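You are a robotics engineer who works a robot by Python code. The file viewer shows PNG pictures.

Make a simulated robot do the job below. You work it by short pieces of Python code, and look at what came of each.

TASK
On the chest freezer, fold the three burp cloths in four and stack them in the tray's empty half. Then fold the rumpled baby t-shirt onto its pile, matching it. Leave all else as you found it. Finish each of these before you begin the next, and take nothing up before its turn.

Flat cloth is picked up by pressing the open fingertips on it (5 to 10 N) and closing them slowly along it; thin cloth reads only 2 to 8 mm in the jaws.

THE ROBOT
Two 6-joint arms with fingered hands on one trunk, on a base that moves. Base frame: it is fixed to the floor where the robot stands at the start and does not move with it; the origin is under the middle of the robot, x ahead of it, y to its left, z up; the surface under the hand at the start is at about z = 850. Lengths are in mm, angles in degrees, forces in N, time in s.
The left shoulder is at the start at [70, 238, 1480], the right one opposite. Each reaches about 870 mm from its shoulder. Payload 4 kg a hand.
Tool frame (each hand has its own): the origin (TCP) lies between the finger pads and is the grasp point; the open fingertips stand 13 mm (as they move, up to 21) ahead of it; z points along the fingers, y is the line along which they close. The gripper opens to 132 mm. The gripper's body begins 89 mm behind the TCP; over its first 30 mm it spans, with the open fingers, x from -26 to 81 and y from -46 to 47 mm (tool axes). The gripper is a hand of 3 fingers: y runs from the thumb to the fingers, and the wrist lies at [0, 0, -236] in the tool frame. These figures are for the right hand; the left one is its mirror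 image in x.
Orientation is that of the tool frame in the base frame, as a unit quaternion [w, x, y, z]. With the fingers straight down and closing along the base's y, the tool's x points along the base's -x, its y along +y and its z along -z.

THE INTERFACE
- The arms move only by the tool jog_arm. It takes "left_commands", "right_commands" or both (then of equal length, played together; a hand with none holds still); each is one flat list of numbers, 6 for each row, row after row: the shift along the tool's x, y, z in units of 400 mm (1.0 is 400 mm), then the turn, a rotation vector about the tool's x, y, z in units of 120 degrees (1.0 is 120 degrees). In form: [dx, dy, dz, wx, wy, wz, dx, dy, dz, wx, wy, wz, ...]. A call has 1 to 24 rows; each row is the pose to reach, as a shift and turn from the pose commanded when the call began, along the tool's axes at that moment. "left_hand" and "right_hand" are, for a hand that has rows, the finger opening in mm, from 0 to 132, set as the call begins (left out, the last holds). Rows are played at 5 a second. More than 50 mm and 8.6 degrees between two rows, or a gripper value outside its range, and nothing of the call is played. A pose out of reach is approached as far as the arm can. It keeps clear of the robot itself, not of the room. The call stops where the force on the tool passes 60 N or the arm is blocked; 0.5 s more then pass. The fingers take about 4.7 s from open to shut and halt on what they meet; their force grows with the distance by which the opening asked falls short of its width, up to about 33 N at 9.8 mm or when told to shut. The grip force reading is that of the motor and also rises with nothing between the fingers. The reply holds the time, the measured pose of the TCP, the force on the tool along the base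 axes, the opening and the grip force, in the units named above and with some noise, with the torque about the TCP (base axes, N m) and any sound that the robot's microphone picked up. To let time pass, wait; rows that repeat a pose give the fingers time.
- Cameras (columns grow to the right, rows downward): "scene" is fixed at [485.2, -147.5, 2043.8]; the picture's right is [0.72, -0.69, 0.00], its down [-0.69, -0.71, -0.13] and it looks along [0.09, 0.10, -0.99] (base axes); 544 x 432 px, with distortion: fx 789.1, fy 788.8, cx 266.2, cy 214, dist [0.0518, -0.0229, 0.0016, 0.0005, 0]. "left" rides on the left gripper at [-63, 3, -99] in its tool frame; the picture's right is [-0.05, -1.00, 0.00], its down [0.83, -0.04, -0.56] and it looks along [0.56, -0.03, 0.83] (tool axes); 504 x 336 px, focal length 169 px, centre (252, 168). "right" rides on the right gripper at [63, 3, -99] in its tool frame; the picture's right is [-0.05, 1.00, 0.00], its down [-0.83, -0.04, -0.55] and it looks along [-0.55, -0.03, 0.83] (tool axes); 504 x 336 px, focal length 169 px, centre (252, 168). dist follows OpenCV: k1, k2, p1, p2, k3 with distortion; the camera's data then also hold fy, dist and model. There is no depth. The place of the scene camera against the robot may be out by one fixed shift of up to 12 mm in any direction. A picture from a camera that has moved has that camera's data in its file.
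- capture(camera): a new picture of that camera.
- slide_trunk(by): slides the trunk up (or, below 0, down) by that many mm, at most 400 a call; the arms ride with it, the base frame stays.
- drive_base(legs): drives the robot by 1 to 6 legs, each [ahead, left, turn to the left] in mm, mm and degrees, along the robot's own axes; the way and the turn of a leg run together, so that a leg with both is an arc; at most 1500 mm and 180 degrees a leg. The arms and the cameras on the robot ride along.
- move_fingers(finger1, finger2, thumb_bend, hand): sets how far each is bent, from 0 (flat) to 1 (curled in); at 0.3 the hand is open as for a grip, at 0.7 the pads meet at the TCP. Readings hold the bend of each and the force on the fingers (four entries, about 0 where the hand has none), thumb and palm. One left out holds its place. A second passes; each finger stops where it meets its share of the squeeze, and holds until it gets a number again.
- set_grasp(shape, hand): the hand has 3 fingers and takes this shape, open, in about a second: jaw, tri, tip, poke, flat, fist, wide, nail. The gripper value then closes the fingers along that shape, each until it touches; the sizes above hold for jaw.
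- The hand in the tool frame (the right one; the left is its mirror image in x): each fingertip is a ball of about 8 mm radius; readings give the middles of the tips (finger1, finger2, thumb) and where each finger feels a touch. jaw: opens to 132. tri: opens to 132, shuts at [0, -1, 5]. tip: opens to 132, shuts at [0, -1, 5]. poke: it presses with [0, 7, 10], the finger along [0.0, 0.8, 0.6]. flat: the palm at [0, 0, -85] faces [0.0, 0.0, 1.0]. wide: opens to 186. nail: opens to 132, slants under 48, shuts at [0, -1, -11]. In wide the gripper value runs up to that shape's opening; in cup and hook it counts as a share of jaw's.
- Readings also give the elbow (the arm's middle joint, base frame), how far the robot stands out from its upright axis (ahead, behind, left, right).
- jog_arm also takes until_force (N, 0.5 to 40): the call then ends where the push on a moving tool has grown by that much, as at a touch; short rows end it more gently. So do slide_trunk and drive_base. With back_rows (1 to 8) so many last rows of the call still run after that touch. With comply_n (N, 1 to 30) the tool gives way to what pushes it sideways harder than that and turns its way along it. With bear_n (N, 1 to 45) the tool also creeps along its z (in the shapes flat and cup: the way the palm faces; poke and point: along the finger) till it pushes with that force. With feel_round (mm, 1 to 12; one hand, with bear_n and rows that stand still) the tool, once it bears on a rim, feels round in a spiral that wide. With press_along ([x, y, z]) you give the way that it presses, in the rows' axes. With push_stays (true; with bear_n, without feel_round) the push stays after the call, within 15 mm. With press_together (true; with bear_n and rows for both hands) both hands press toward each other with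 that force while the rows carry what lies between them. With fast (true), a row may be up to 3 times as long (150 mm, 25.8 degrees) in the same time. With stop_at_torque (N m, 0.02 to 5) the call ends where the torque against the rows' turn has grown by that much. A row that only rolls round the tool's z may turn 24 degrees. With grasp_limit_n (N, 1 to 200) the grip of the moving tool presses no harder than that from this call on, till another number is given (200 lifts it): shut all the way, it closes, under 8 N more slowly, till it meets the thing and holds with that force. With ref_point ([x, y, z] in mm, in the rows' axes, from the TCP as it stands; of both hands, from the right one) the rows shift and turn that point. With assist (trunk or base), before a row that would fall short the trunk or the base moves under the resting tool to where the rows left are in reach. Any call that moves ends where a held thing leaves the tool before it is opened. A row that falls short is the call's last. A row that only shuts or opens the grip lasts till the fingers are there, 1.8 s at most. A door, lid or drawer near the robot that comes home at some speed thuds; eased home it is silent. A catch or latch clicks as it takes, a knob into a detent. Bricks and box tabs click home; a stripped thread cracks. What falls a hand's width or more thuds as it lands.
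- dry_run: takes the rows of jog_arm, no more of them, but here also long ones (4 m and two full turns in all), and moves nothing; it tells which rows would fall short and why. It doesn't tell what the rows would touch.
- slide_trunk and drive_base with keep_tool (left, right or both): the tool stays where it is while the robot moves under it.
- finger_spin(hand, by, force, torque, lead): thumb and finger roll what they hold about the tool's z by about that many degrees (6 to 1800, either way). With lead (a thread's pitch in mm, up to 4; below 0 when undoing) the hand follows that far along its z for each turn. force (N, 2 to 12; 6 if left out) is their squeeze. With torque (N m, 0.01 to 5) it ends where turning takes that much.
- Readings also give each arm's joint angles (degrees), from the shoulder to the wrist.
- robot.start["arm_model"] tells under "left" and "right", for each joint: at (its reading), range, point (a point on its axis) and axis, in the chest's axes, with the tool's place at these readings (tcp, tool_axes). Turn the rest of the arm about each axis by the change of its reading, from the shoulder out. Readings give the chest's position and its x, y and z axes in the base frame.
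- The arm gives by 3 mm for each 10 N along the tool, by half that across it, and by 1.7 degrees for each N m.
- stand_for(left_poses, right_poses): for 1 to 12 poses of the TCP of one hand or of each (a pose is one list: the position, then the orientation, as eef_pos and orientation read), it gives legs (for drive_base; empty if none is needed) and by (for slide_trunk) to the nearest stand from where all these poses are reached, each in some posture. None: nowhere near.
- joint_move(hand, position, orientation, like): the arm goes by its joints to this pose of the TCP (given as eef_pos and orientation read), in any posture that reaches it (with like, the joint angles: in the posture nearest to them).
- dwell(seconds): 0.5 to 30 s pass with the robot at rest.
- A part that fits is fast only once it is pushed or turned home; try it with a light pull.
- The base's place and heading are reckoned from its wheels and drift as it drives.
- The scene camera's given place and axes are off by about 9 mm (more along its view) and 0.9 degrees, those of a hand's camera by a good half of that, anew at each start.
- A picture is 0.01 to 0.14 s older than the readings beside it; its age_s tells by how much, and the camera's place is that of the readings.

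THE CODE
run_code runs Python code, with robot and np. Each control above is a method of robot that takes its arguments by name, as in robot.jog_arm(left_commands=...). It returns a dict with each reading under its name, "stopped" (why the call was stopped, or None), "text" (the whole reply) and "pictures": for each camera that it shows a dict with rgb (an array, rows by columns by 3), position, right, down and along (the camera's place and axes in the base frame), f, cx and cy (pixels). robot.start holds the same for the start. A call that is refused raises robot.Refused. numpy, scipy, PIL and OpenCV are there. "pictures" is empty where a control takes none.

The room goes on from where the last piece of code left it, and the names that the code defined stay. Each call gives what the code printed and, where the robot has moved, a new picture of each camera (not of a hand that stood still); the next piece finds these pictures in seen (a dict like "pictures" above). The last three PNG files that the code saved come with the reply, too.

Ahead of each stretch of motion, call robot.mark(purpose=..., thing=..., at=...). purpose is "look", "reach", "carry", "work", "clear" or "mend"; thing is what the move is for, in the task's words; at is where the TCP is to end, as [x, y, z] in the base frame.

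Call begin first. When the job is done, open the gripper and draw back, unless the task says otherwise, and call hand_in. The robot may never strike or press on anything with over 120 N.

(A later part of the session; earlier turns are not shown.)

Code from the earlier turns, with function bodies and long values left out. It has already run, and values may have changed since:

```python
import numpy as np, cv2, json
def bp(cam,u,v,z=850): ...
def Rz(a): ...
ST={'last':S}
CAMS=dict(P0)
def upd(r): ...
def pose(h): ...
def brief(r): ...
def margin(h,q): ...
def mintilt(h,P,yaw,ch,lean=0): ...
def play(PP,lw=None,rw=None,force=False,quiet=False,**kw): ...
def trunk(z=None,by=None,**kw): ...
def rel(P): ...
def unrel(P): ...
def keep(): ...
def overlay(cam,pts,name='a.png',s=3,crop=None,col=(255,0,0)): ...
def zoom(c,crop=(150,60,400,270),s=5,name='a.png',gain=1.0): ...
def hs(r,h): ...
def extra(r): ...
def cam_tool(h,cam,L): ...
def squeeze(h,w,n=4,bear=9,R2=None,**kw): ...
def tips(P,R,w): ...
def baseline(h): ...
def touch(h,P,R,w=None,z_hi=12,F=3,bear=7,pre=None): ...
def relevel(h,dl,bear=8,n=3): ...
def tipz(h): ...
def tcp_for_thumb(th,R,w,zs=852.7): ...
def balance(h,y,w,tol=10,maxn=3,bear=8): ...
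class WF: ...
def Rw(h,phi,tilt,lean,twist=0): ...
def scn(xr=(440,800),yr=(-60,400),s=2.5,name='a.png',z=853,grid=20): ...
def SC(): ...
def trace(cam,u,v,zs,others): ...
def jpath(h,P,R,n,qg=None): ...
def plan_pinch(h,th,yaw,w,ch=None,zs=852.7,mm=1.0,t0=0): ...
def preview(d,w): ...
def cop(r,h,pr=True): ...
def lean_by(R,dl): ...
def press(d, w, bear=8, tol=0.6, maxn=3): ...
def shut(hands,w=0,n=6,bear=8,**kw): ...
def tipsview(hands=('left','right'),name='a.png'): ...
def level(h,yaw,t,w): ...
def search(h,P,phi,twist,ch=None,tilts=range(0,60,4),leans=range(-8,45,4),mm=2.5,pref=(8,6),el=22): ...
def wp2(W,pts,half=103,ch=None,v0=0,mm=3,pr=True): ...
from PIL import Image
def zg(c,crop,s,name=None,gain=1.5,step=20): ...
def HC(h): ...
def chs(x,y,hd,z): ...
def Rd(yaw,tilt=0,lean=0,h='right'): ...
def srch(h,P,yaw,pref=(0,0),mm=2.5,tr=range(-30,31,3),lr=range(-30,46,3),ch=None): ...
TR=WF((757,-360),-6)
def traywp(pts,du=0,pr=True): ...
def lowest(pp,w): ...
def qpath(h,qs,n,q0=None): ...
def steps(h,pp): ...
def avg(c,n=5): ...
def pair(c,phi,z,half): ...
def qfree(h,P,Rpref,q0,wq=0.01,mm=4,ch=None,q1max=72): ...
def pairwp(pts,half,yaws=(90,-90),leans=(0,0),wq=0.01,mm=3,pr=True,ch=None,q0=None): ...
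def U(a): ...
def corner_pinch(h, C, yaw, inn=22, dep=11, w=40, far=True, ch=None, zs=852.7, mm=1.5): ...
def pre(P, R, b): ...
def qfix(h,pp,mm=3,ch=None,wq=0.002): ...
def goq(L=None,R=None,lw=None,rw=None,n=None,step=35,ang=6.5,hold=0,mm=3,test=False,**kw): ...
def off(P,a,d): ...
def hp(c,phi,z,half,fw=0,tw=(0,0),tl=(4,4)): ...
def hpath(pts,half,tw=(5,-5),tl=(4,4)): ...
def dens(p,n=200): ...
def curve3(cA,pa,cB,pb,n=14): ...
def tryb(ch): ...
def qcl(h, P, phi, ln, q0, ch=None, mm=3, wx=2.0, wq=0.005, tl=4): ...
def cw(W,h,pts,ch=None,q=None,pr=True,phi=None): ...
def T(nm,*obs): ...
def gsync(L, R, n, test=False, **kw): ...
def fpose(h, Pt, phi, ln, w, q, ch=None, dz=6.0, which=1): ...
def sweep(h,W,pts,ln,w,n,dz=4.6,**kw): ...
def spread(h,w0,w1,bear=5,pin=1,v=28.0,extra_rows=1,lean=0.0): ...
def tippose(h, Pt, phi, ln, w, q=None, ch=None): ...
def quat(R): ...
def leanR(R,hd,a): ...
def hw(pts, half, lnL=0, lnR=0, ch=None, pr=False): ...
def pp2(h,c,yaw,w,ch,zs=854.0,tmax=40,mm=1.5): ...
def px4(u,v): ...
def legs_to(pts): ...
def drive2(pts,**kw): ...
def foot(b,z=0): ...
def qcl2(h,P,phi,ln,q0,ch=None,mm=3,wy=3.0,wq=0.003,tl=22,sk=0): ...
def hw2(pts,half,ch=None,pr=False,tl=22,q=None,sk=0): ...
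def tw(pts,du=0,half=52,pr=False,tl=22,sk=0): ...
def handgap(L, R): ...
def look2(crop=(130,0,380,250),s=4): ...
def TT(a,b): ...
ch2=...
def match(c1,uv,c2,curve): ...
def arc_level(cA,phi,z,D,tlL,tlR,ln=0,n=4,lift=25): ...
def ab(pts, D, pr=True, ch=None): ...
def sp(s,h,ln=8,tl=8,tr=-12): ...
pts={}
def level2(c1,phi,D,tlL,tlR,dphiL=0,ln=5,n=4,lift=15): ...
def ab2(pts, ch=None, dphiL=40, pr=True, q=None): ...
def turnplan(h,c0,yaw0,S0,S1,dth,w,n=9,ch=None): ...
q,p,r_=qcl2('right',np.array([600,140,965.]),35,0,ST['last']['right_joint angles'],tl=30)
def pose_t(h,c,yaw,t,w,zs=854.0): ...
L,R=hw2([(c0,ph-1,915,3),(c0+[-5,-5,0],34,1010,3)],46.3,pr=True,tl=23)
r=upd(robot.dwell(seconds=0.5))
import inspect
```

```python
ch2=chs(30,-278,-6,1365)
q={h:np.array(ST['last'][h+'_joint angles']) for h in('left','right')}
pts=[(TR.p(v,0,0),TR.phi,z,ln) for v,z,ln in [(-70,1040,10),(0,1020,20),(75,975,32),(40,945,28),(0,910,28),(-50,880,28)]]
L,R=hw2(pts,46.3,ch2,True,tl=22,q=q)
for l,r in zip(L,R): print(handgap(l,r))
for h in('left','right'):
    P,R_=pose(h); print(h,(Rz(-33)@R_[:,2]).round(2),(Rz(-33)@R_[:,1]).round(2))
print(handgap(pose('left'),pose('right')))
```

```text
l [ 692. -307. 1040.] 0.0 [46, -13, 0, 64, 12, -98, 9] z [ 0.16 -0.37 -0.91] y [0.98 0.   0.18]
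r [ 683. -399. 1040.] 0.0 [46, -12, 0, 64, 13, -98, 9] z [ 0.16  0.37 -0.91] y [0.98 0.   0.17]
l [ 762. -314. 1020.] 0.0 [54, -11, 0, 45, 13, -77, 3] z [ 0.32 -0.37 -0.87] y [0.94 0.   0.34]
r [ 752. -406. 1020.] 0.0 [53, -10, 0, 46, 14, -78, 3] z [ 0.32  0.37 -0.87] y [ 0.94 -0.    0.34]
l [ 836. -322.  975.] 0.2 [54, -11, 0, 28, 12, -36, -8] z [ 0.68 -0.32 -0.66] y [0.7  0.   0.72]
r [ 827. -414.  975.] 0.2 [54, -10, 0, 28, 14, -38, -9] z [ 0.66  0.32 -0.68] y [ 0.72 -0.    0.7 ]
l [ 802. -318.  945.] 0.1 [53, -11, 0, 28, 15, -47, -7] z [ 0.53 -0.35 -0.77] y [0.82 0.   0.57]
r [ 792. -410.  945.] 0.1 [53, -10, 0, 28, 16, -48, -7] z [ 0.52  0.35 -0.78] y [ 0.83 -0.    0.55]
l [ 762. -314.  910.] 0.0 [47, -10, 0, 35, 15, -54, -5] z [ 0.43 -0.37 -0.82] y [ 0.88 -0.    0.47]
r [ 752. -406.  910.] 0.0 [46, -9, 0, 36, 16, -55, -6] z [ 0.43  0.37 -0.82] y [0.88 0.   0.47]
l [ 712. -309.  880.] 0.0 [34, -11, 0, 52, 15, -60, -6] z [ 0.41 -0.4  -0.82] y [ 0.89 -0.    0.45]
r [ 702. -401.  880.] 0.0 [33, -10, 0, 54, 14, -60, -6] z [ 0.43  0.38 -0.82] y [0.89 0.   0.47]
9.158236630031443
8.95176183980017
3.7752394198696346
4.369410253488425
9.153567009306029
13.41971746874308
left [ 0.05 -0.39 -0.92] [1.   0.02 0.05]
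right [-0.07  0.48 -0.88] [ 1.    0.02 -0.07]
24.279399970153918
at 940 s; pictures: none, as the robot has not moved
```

```python
for bx,cz in [(30,1365),(50,1365),(50,1340),(65,1350)]:
    ch2=chs(bx,-280,-6,cz); print(bx,cz)
    q={h:np.array(ST['last'][h+'_joint angles']) for h in('left','right')}
    pts=[(TR.p(v,0,0),TR.phi,z,ln) for v,z,ln in [(-70,1040,10),(72,972,28),(35,945,26),(-10,903,25),(-45,880,25)]]
    L,R=hw2(pts,46.3,ch2,False,tl=23,q=q)
    for l,r in zip(L,R): print('  ',l[0].round(),(Rz(6)@l[1][:,2]).round(2),(Rz(6)@r[1][:,2]).round(2),round(handgap(l,r),1))
```

```text
30 1365
   [ 692. -307. 1040.] [ 0.16 -0.39 -0.91] [ 0.16  0.39 -0.91] 13.1
   [ 833. -321.  972.] [ 0.66 -0.33 -0.68] [ 0.65  0.33 -0.69] 2.9
   [ 797. -318.  945.] [ 0.5  -0.37 -0.78] [ 0.49  0.37 -0.79] 7.8
   [ 752. -313.  903.] [ 0.39 -0.39 -0.83] [ 0.39  0.39 -0.83] 13.1
   [ 717. -309.  880.] [ 0.39 -0.39 -0.83] [ 0.39  0.39 -0.83] 13.2
50 1365
   [ 692. -307. 1040.] [ 0.15 -0.4  -0.9 ] [ 0.16  0.39 -0.91] 14.4
   [ 833. -321.  972.] [ 0.54 -0.36 -0.76] [ 0.53  0.37 -0.77] 7.0
   [ 797. -318.  945.] [ 0.4  -0.39 -0.83] [ 0.4   0.39 -0.83] 13.1
   [ 752. -313.  903.] [ 0.39 -0.39 -0.83] [ 0.39  0.39 -0.83] 13.2
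   [ 717. -309.  880.] [ 0.36 -0.42 -0.83] [ 0.38  0.4  -0.83] 18.2
50 1340
   [ 692. -307. 1040.] [ 0.16 -0.4  -0.9 ] [ 0.16  0.39 -0.91] 13.8
   [ 833. -321.  972.] [ 0.49 -0.38 -0.78] [ 0.48  0.38 -0.79] 10.1
   [ 797. -318.  945.] [ 0.4  -0.39 -0.83] [ 0.4   0.39 -0.83] 13.1
   [ 752. -313.  903.] [ 0.39 -0.39 -0.83] [ 0.39  0.39 -0.83] 13.1
   [ 717. -309.  880.] [ 0.35 -0.44 -0.83] [ 0.37  0.41 -0.83] 21.7
65 1350
   [ 692. -307. 1040.] [ 0.12 -0.43 -0.89] [ 0.15  0.4  -0.91] 19.3
   [ 833. -321.  972.] [ 0.44 -0.39 -0.81] [ 0.44  0.39 -0.81] 12.3
   [ 797. -318.  945.] [ 0.4  -0.39 -0.83] [ 0.4   0.39 -0.83] 13.2
   [ 752. -313.  903.] [ 0.38 -0.4  -0.83] [ 0.39  0.39 -0.83] 14.5
   [ 717. -309.  880.] [ 0.32 -0.47 -0.82] [ 0.35  0.43 -0.83] 28.7
at 940 s; pictures: none, as the robot has not moved
```

```python
c=np.array([88.4,-79.9,0])+Rz(26.8)@np.array([645,0,0])
L,R=hw2([(c,26.8,1062,8)],46.3,None,True,tl=23)
print(handgap(L[0],R[0]))
robot.mark(purpose='carry',thing='blue burp cloth',at=[float(c[0]),float(c[1]),1062.])
r=gsync(L,R,8,lw=0,rw=0,grasp_limit_n=15)
hs(r,'left');hs(r,'right')
look2((100,0,420,300),3)
```

```text
l [ 643.  252. 1062.] 0.0 [44, -12, 0, 67, 13, -101, 10] z [ 0.13 -0.39 -0.91] y [0.99 0.   0.14]
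r [ 685.  170. 1062.] 0.0 [44, -12, 0, 67, 13, -101, 10] z [ 0.13  0.39 -0.91] y [0.99 0.   0.14]
13.091302091131185
dist [93, 93, 92, 92, 92, 93, 93, 93] (np.float64(14.8), np.float64(1.4)) (np.float64(13.8), np.float64(2.3)) low 992 990
NOTE ["left joints allow a turn about the tool's z of: [180.0, -160.0]", "right joints allow a turn about the tool's z of: [160.0, -180.0]"]
t 941.8 stopped None
  left [644.4, 252.2, 1062.0] F [0.8, -1.5, 0.1] w 4.9 gf 6.5 q [44.0, -12.1, 0.0, 68.6, 13.3, -101.8, 10.3]
  right [685.1, 168.8, 1062.0] F [-0.7, 2.6, -1.0] w 8.6 gf 15.3 q [43.9, -12.4, 0.0, 68.6, 13.3, -101.9, 10.2]
left [644.4, 252.2, 1062.0] F [0.8, -1.5, 0.1] w 4.9 gf 6.5 ff [0.1, 0.0, 0.0, 0.1, 0.0, 0.0] tips [[-11.3, 8.5, 5.2], [12.1, 14.0, 4.4], [-0.4, -7.4, 2.3]] touch None
right [685.1, 168.8, 1062.0] F [-0.7, 2.6, -1.0] w 8.6 gf 15.3 ff [0.1, 0.0, 0.1, 0.0, 0.0, 0.1] tips [[11.3, 8.7, 4.8], [-12.6, 11.9, 2.7], [-0.4, -7.9, 2.0]] touch None
at 942 s; pictures: scene, right, left, a.png
```

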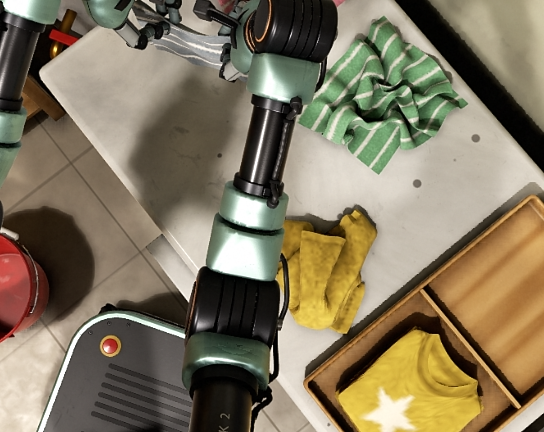

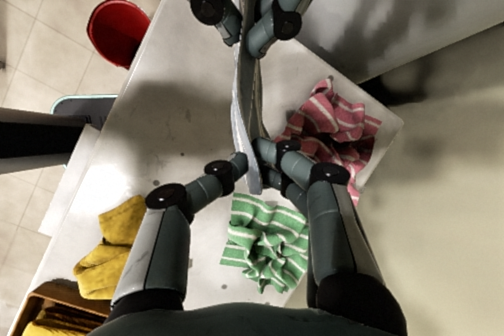

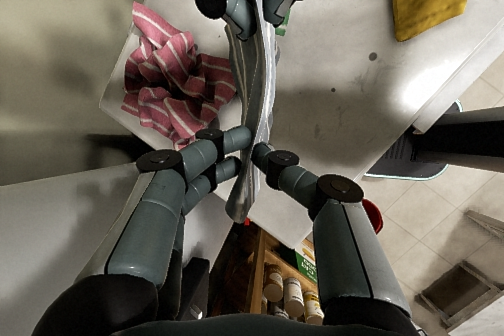

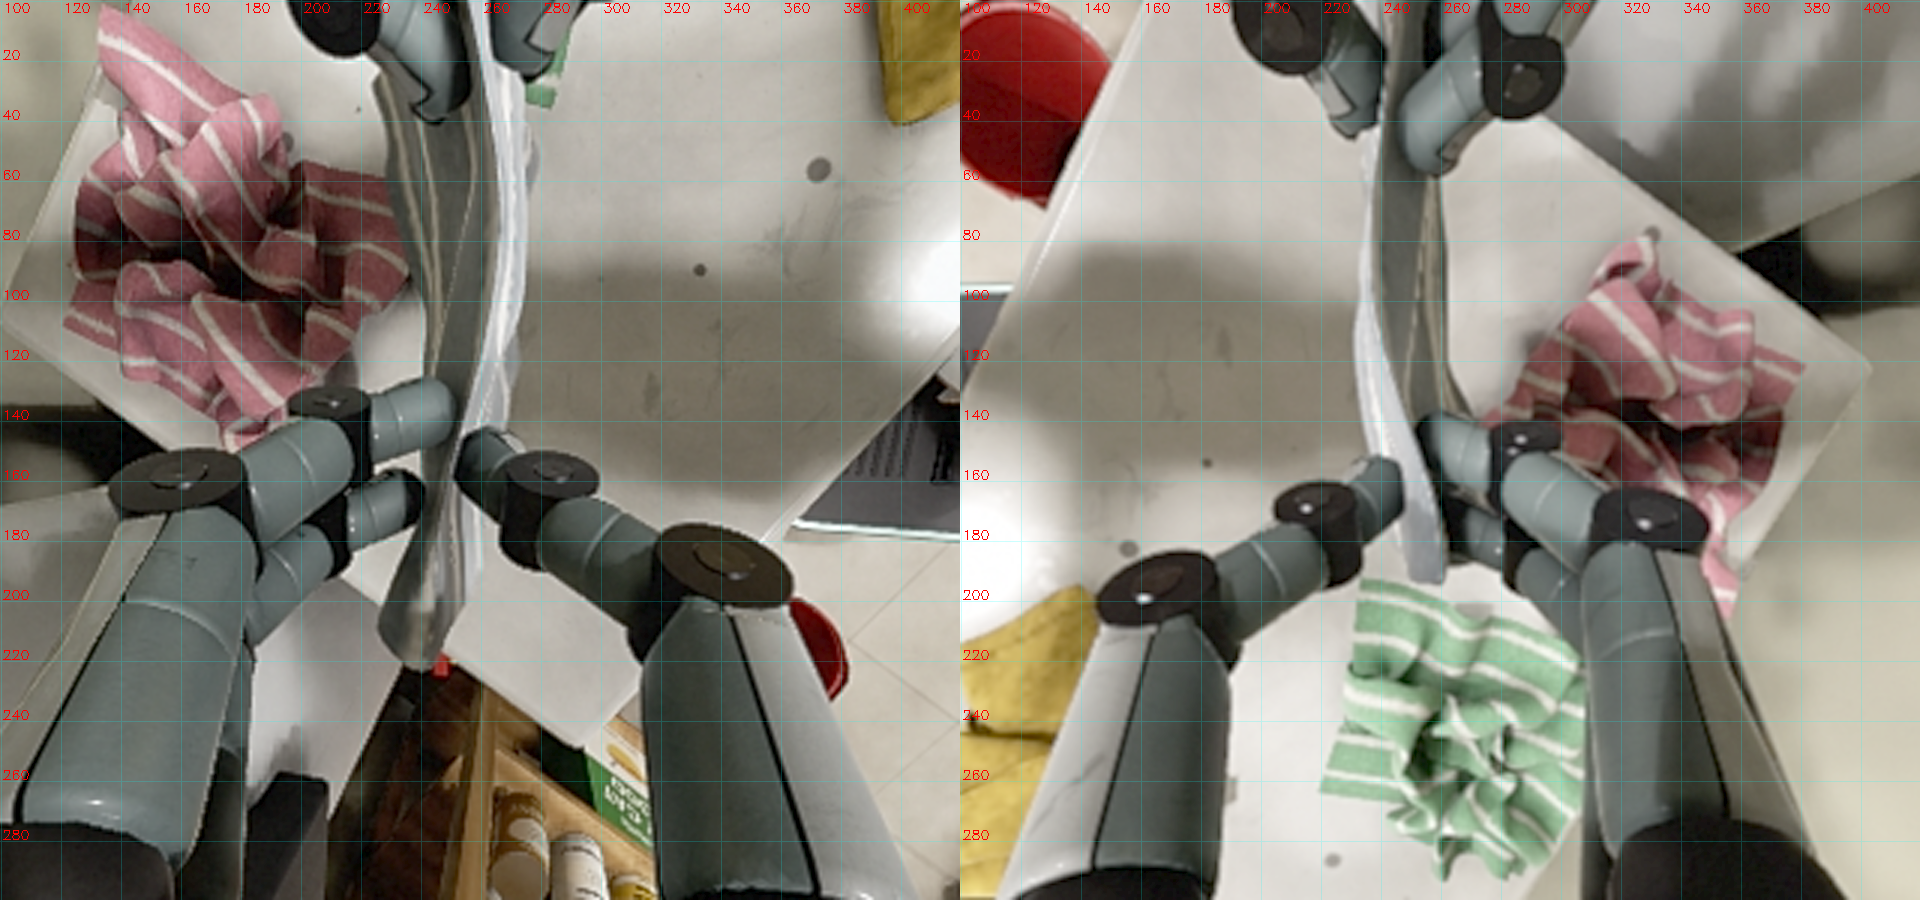

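```python
robot.mark(purpose='carry',thing='blue burp cloth',at=[692.,-350.,1062.])
r=drive2([(72,-180,10),(50,-282,-6)])
hs(r,'left');hs(r,'right')
look2((100,0,420,300),3)
avg('scene',3)
Image.fromarray(CAMS['scene']['rgb'][140:432,200:544]).resize((1376,1168),Image.LANCZOS).save('b.png')
```

```text
t 945.4 stopped None
  left [697.2, -298.2, 1061.8] F [-0.2, -1.4, 0.6] w 2.3 gf 6.8 q [43.8, -12.2, 0.0, 68.8, 13.3, -101.9, 10.4]
  right [687.6, -390.2, 1062.1] F [1.1, 2.1, -0.7] w 8.6 gf 15.1 q [44.0, -12.4, 0.0, 68.5, 13.3, -101.8, 10.2]
[50.5, -281.8, -5.7] [56.8, -281.4, 1388.5] []
left [697.2, -298.2, 1061.8] F [-0.2, -1.4, 0.6] w 2.3 gf 6.8 ff [0.0, 0.1, 0.0, 0.0, 0.0, 0.1] tips [[-12.0, 8.2, 6.2], [12.4, 14.1, 4.9], [-0.2, -8.0, 3.5]] touch None
right [687.6, -390.2, 1062.1] F [1.1, 2.1, -0.7] w 8.6 gf 15.1 ff [0.1, 0.0, 0.0, 0.1, 0.0, 0.0] tips [[11.3, 8.7, 4.8], [-12.6, 11.9, 2.7], [0.8, -7.2, 1.3]] touch None
at 947 s; pictures: scene, right, left, a.png, b.png
```

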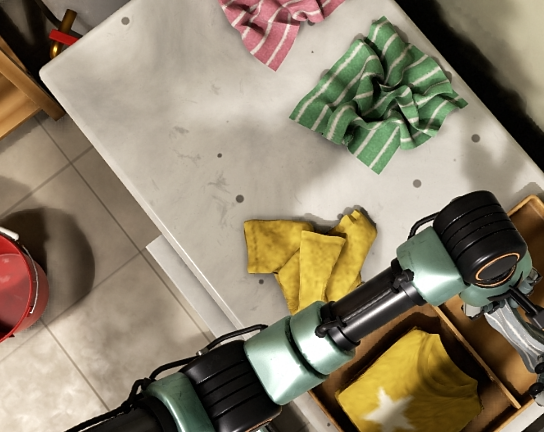

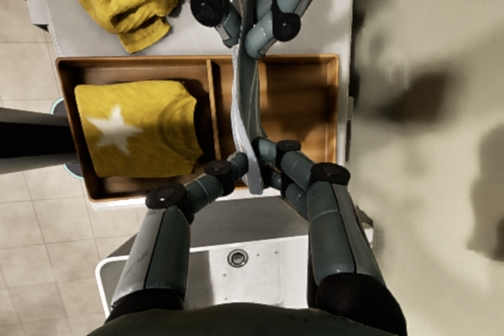

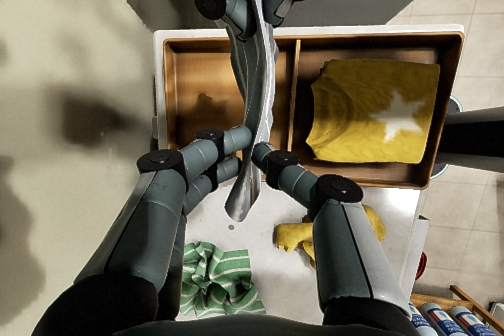

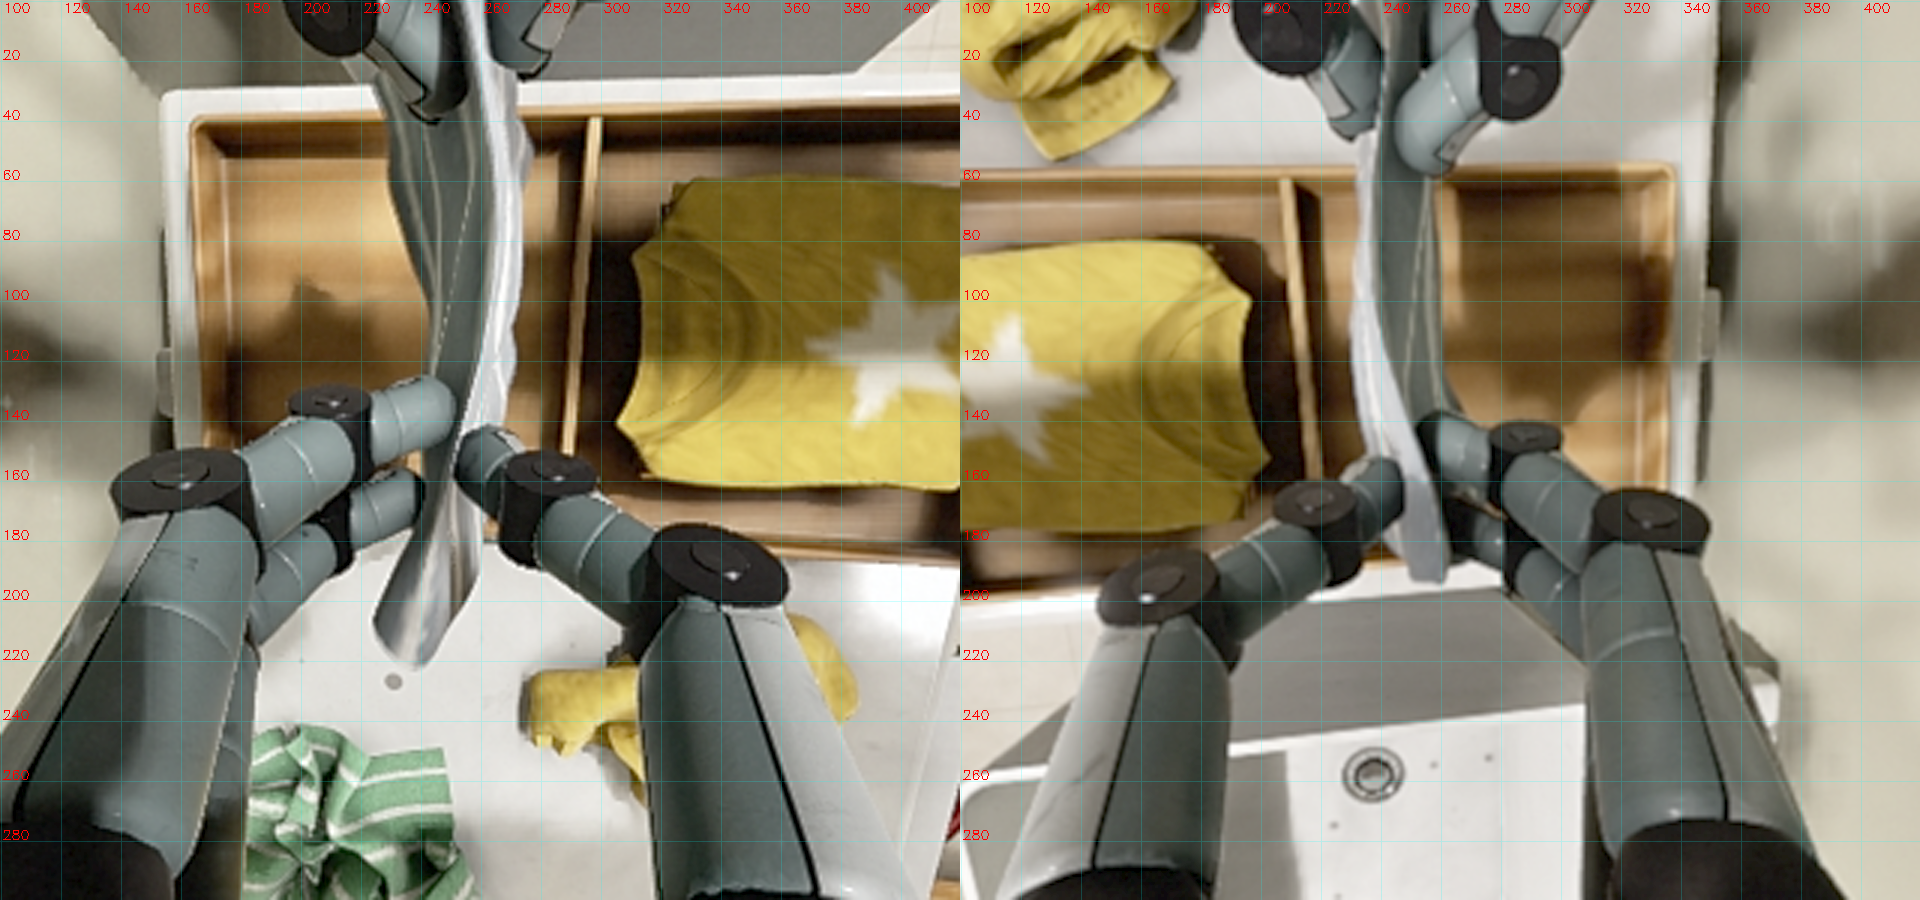

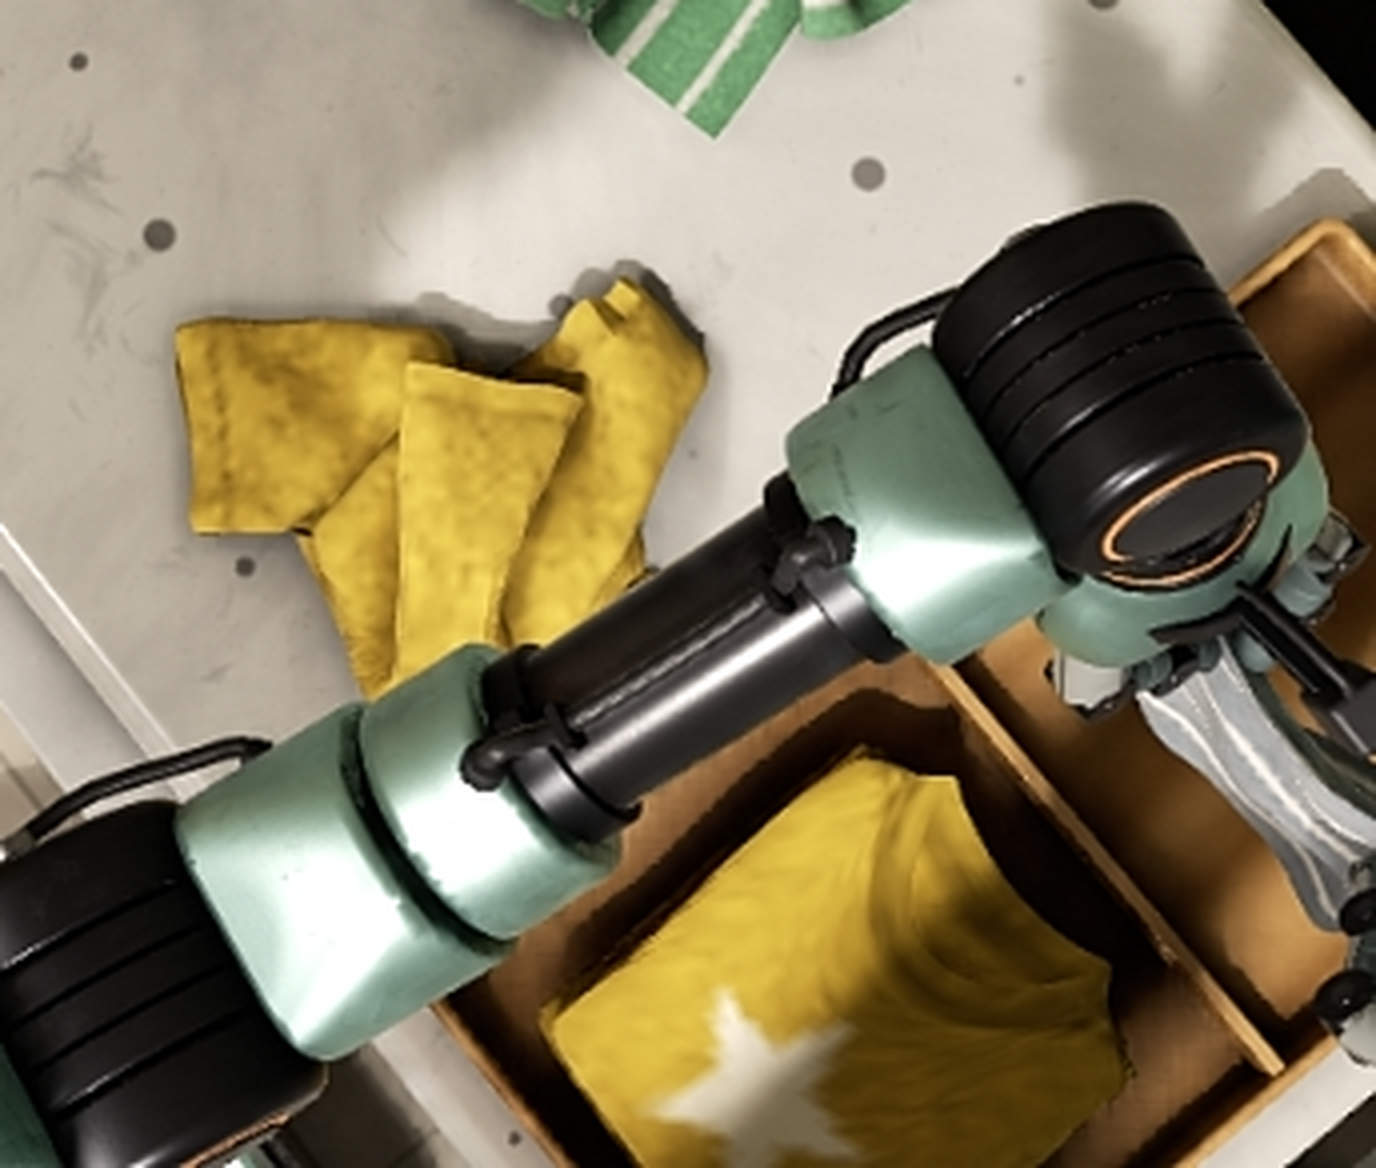

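```python
L,R=tw([(20,1005,19),(72,974,28)],du=-6,half=46.0,tl=23)
robot.mark(purpose='carry',thing='blue burp cloth',at=[float(x) for x in TR.p(-45,-6,880)])
trunk(1350)
L,R=tw([(20,1003,19),(72,974,28)],du=-6,half=46.0,tl=23,pr=True)
r=gsync(L,R,12)
hs(r,'left');hs(r,'right')
look2((100,0,420,300),3)
```

```text
chest [56.6, -281.2, 1350.7] None
l [ 781. -322. 1003.] 0.0 [55, -11, 0, 42, 14, -76, 3] z [ 0.3  -0.39 -0.87] y [0.94 0.   0.33]
r [ 771. -414. 1003.] 0.0 [53, -9, 0, 45, 16, -78, 2] z [ 0.3   0.39 -0.87] y [ 0.94 -0.    0.33]
l [ 833. -328.  974.] 0.1 [57, -11, 0, 28, 15, -51, -5] z [ 0.52 -0.37 -0.77] y [0.83 0.   0.56]
r [ 823. -419.  974.] 0.0 [58, -8, 0, 28, 18, -55, -7] z [ 0.48  0.38 -0.79] y [ 0.85 -0.    0.52]
dist [92, 92, 92, 92, 92, 92, 92, 92, 92, 92, 92, 92] (np.float64(15.3), np.float64(3.7)) (np.float64(15.2), np.float64(3.1)) low 957 957
NOTE ["left joints allow a turn about the tool's z of: [160.0, -170.0]", "right joints allow a turn about the tool's z of: [170.0, -160.0]"]
t 950.9 stopped None
  left [834.2, -327.6, 972.6] F [0.0, -1.5, 0.3] w 2.1 gf 6.9 q [56.0, -11.1, 0.0, 31.1, 14.9, -53.0, -5.2]
  right [824.7, -419.1, 973.3] F [0.7, 2.3, -0.3] w 8.6 gf 14.8 q [56.5, -8.5, 0.0, 31.6, 17.3, -56.3, -5.6]
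left [834.2, -327.6, 972.6] F [0.0, -1.5, 0.3] w 2.1 gf 6.9 ff [0.1, 0.1, 0.0, 0.1, 0.1, 0.0] tips [[-12.0, 8.2, 6.2], [12.4, 14.1, 4.9], [-0.2, -8.0, 3.5]] touch None
right [824.7, -419.1, 973.3] F [0.7, 2.3, -0.3] w 8.6 gf 14.8 ff [0.0, 0.0, 0.0, 0.1, 0.0, 0.0] tips [[11.3, 8.7, 4.8], [-11.8, 12.9, 3.1], [0.8, -7.2, 1.3]] touch None
at 952 s; pictures: scene, right, left, a.png
```

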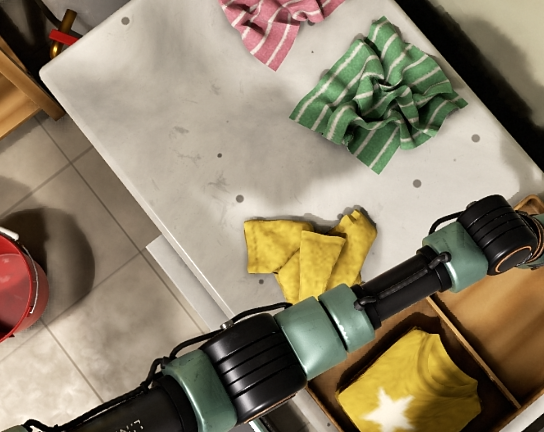

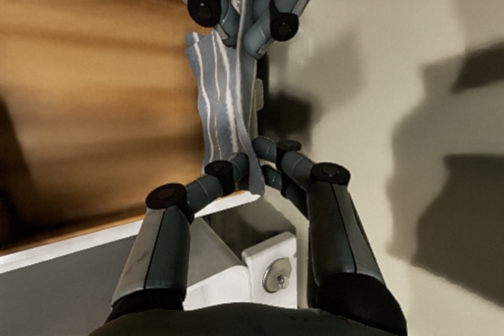

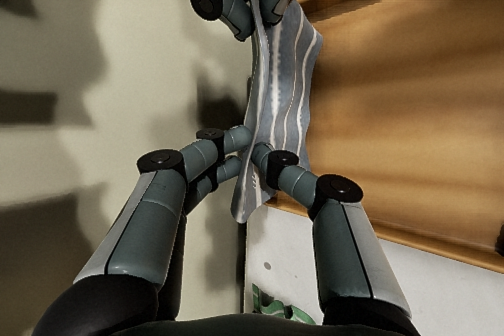

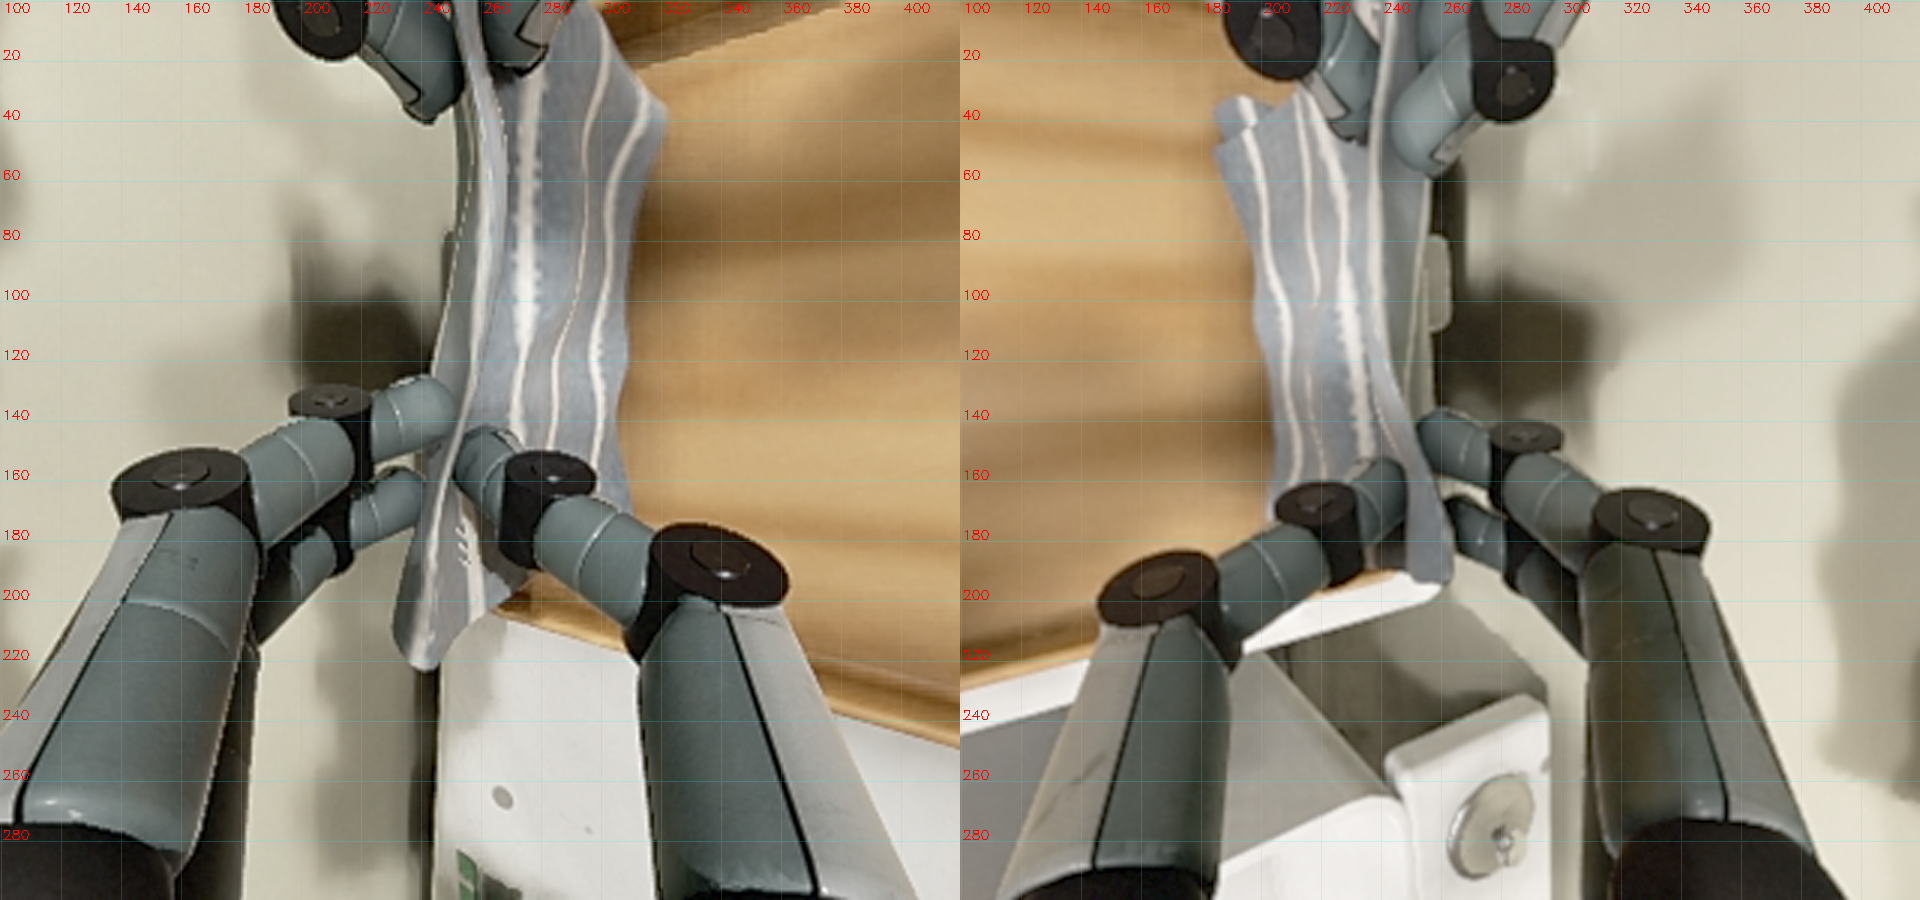

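```python
cl,cr=HC('left'),HC('right')
for nm,c,pts in [('L',cl,[(322,40),(313,65),(308,95),(308,120),(305,140),(309,168)]),('R',cr,[(184,35),(184,50),(197,85),(198,105),(204,130),(202,168)])]:
    for uv in pts:
        print(nm,uv,[ (Rz(6)@(bp(c,*uv,z)-TR.p(0,0,0))).round()[:2].tolist() for z in (856,866,876)])
```

```text
L (322, 40) [[64.0, -79.0], [62.0, -74.0], [59.0, -70.0]]
L (313, 65) [[71.0, -55.0], [69.0, -51.0], [66.0, -48.0]]
L (308, 95) [[74.0, -22.0], [71.0, -20.0], [68.0, -18.0]]
L (308, 120) [[70.0, 7.0], [68.0, 7.0], [65.0, 8.0]]
L (305, 140) [[72.0, 31.0], [69.0, 31.0], [66.0, 30.0]]
L (309, 168) [[63.0, 66.0], [60.0, 64.0], [58.0, 62.0]]
R (184, 35) [[65.0, 80.0], [63.0, 75.0], [61.0, 70.0]]
R (184, 50) [[63.0, 65.0], [61.0, 60.0], [59.0, 56.0]]
R (197, 85) [[73.0, 29.0], [71.0, 26.0], [68.0, 24.0]]
R (198, 105) [[72.0, 7.0], [69.0, 5.0], [67.0, 3.0]]
R (204, 130) [[76.0, -23.0], [73.0, -24.0], [70.0, -24.0]]
R (202, 168) [[68.0, -71.0], [66.0, -69.0], [63.0, -67.0]]
at 952 s; pictures: none, as the robot has not moved
```

```python
L,R=tw([(66,965,28),(48,954,27),(26,940,26),(5,920,25)],du=-6,half=46.0,tl=23)
r=gsync(L,R,12)
hs(r,'left');hs(r,'right')
look2((100,0,420,300),3)
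```

```text
dist [92, 92, 92, 92, 92, 92, 92, 92, 92, 92, 92, 92] (np.float64(9.1), np.float64(2.0)) (np.float64(9.1), np.float64(1.2)) low 904 904
NOTE ["left joints allow a turn about the tool's z of: [170.0, -170.0]", "right joints allow a turn about the tool's z of: [170.0, -160.0]"]
t 955.0 stopped None
  left [765.5, -321.4, 920.4] F [0.0, -1.9, 0.7] w 2.1 gf 6.7 q [42.7, -11.7, 0.0, 48.1, 13.4, -65.0, -2.4]
  right [755.1, -413.3, 920.8] F [0.8, 2.9, -0.6] w 8.6 gf 14.9 q [41.2, -9.0, 0.0, 51.7, 15.4, -67.4, -3.3]
left [765.5, -321.4, 920.4] F [0.0, -1.9, 0.7] w 2.1 gf 6.7 ff [0.0, 0.0, 0.1, 0.0, 0.0, 0.0] tips [[-12.0, 8.2, 6.2], [12.4, 14.1, 4.9], [-0.2, -8.0, 3.5]] touch None
right [755.1, -413.3, 920.8] F [0.8, 2.9, -0.6] w 8.6 gf 14.9 ff [0.0, 0.0, 0.2, 0.1, 0.0, 0.1] tips [[11.3, 8.7, 4.8], [-11.8, 12.9, 3.1], [0.8, -7.2, 1.3]] touch None
at 955 s; pictures: scene, right, left, a.png
```

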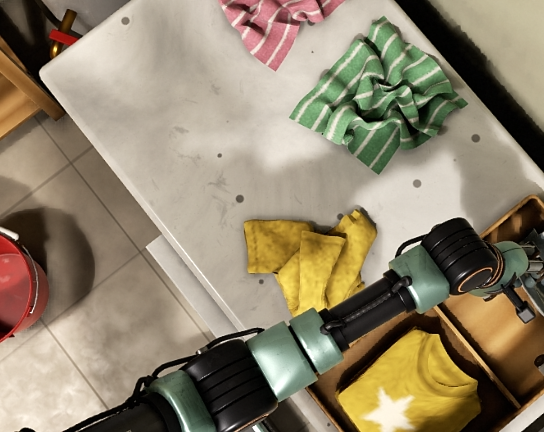

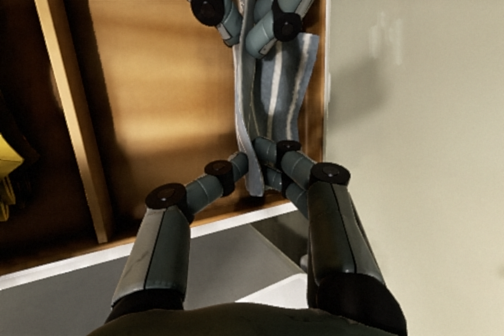

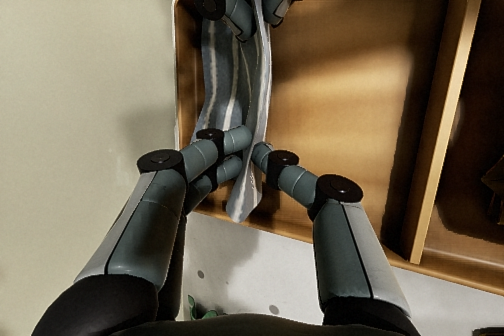

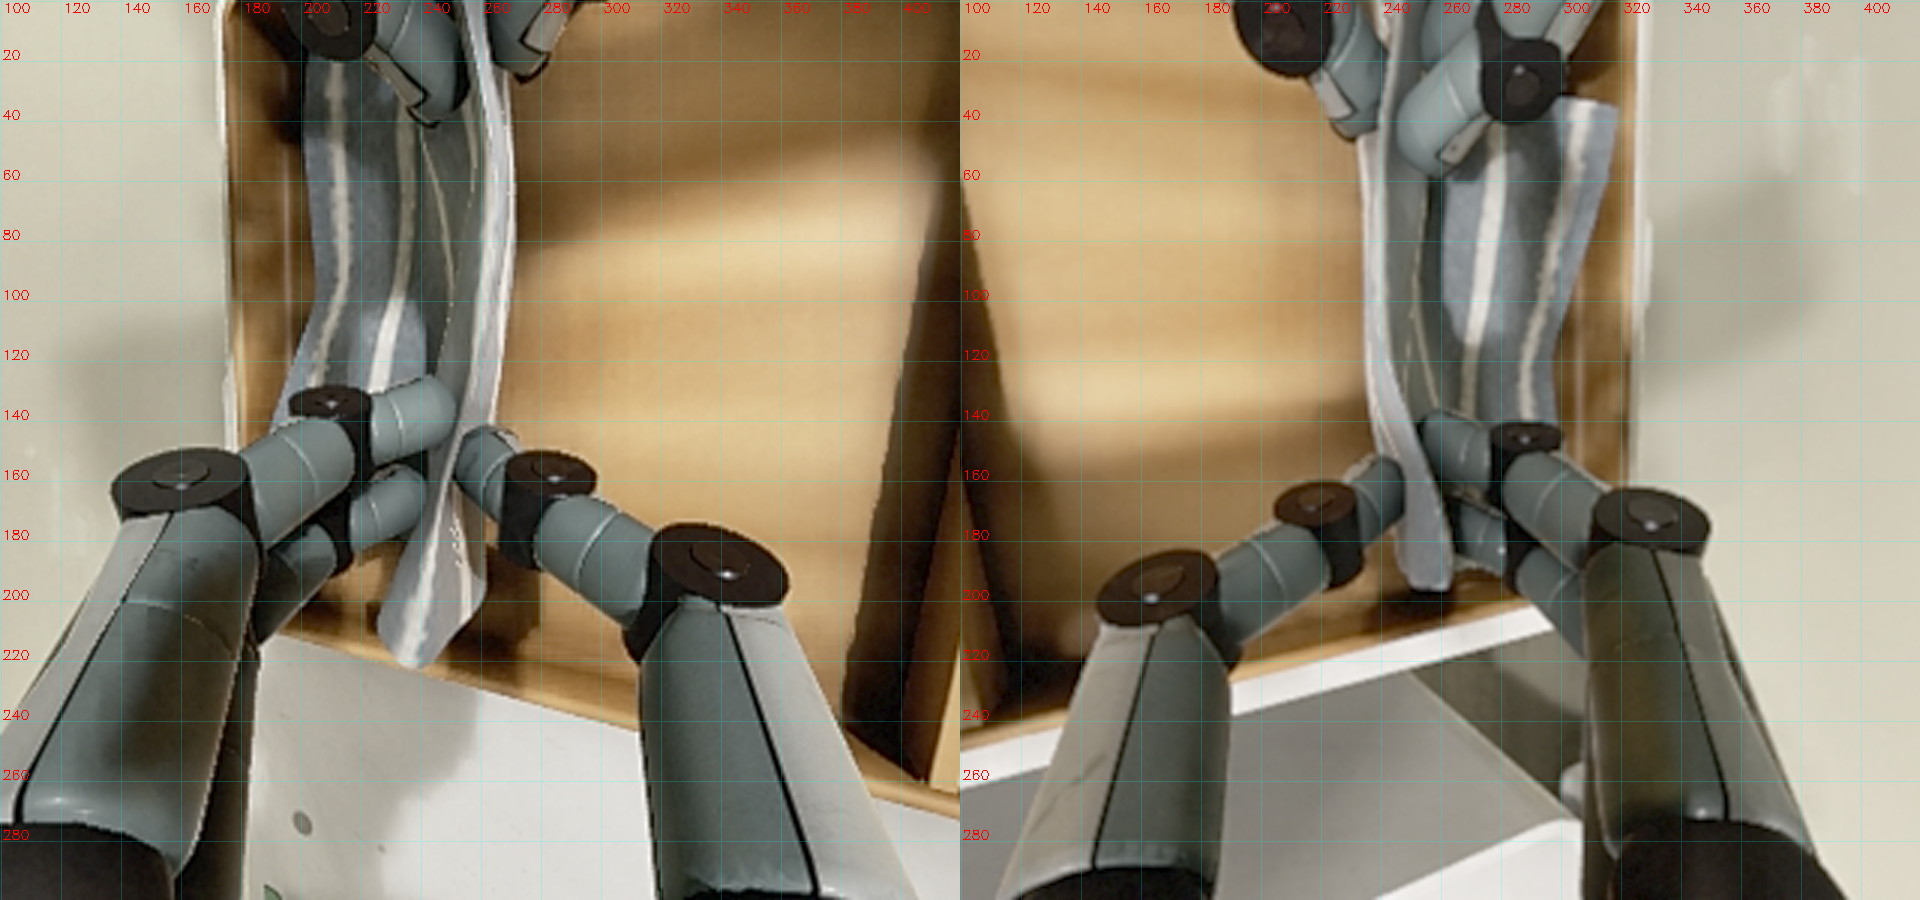

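```python
L,R=tw([(-18,900,26),(-42,884,28)],du=-6,half=46.0,tl=23,pr=True)
r=gsync(L,R,9)
hs(r,'left');hs(r,'right')
look2((100,0,420,300),3)
```

```text
l [ 743. -318.  900.] 0.0 [38, -12, 0, 52, 14, -65, -4] z [ 0.39 -0.41 -0.83] y [ 0.91 -0.    0.43]
r [ 734. -410.  900.] 0.0 [36, -9, 0, 56, 15, -66, -4] z [ 0.4   0.39 -0.83] y [ 0.9  -0.    0.44]
l [ 719. -316.  884.] 0.0 [33, -11, 0, 56, 19, -66, -7] z [ 0.37 -0.47 -0.8 ] y [ 0.91 -0.    0.41]
r [ 710. -407.  884.] 0.0 [29, -10, 0, 63, 16, -66, -6] z [ 0.42  0.41 -0.81] y [ 0.89 -0.    0.46]
dist [92, 92, 92, 92, 92, 92, 92, 92, 92] (np.float64(8.1), np.float64(1.1)) (np.float64(8.1), np.float64(0.5)) low 868 868
NOTE ["left joints allow a turn about the tool's z of: [160.0, -170.0]", "right joints allow a turn about the tool's z of: [170.0, -160.0]"]
t 957.3 stopped None
  left [718.4, -315.7, 883.9] F [0.4, -1.0, 0.7] w 2.1 gf 7.0 q [32.3, -10.8, 0.0, 58.3, 18.5, -66.7, -6.1]
  right [708.9, -407.3, 885.2] F [0.6, 1.9, -0.5] w 8.6 gf 14.8 q [28.9, -9.8, 0.0, 64.5, 15.3, -66.7, -5.8]
left [718.4, -315.7, 883.9] F [0.4, -1.0, 0.7] w 2.1 gf 7.0 ff [0.1, 0.1, 0.0, 0.0, 0.0, 0.0] tips [[-12.0, 8.2, 6.2], [12.4, 14.1, 4.9], [-0.2, -8.0, 3.5]] touch None
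right [708.9, -407.3, 885.2] F [0.6, 1.9, -0.5] w 8.6 gf 14.8 ff [0.1, 0.1, 0.0, 0.0, 0.0, 0.0] tips [[11.3, 8.7, 4.8], [-11.8, 12.9, 3.1], [0.8, -7.2, 1.3]] touch None
at 957 s; pictures: scene, right, left, a.png
```

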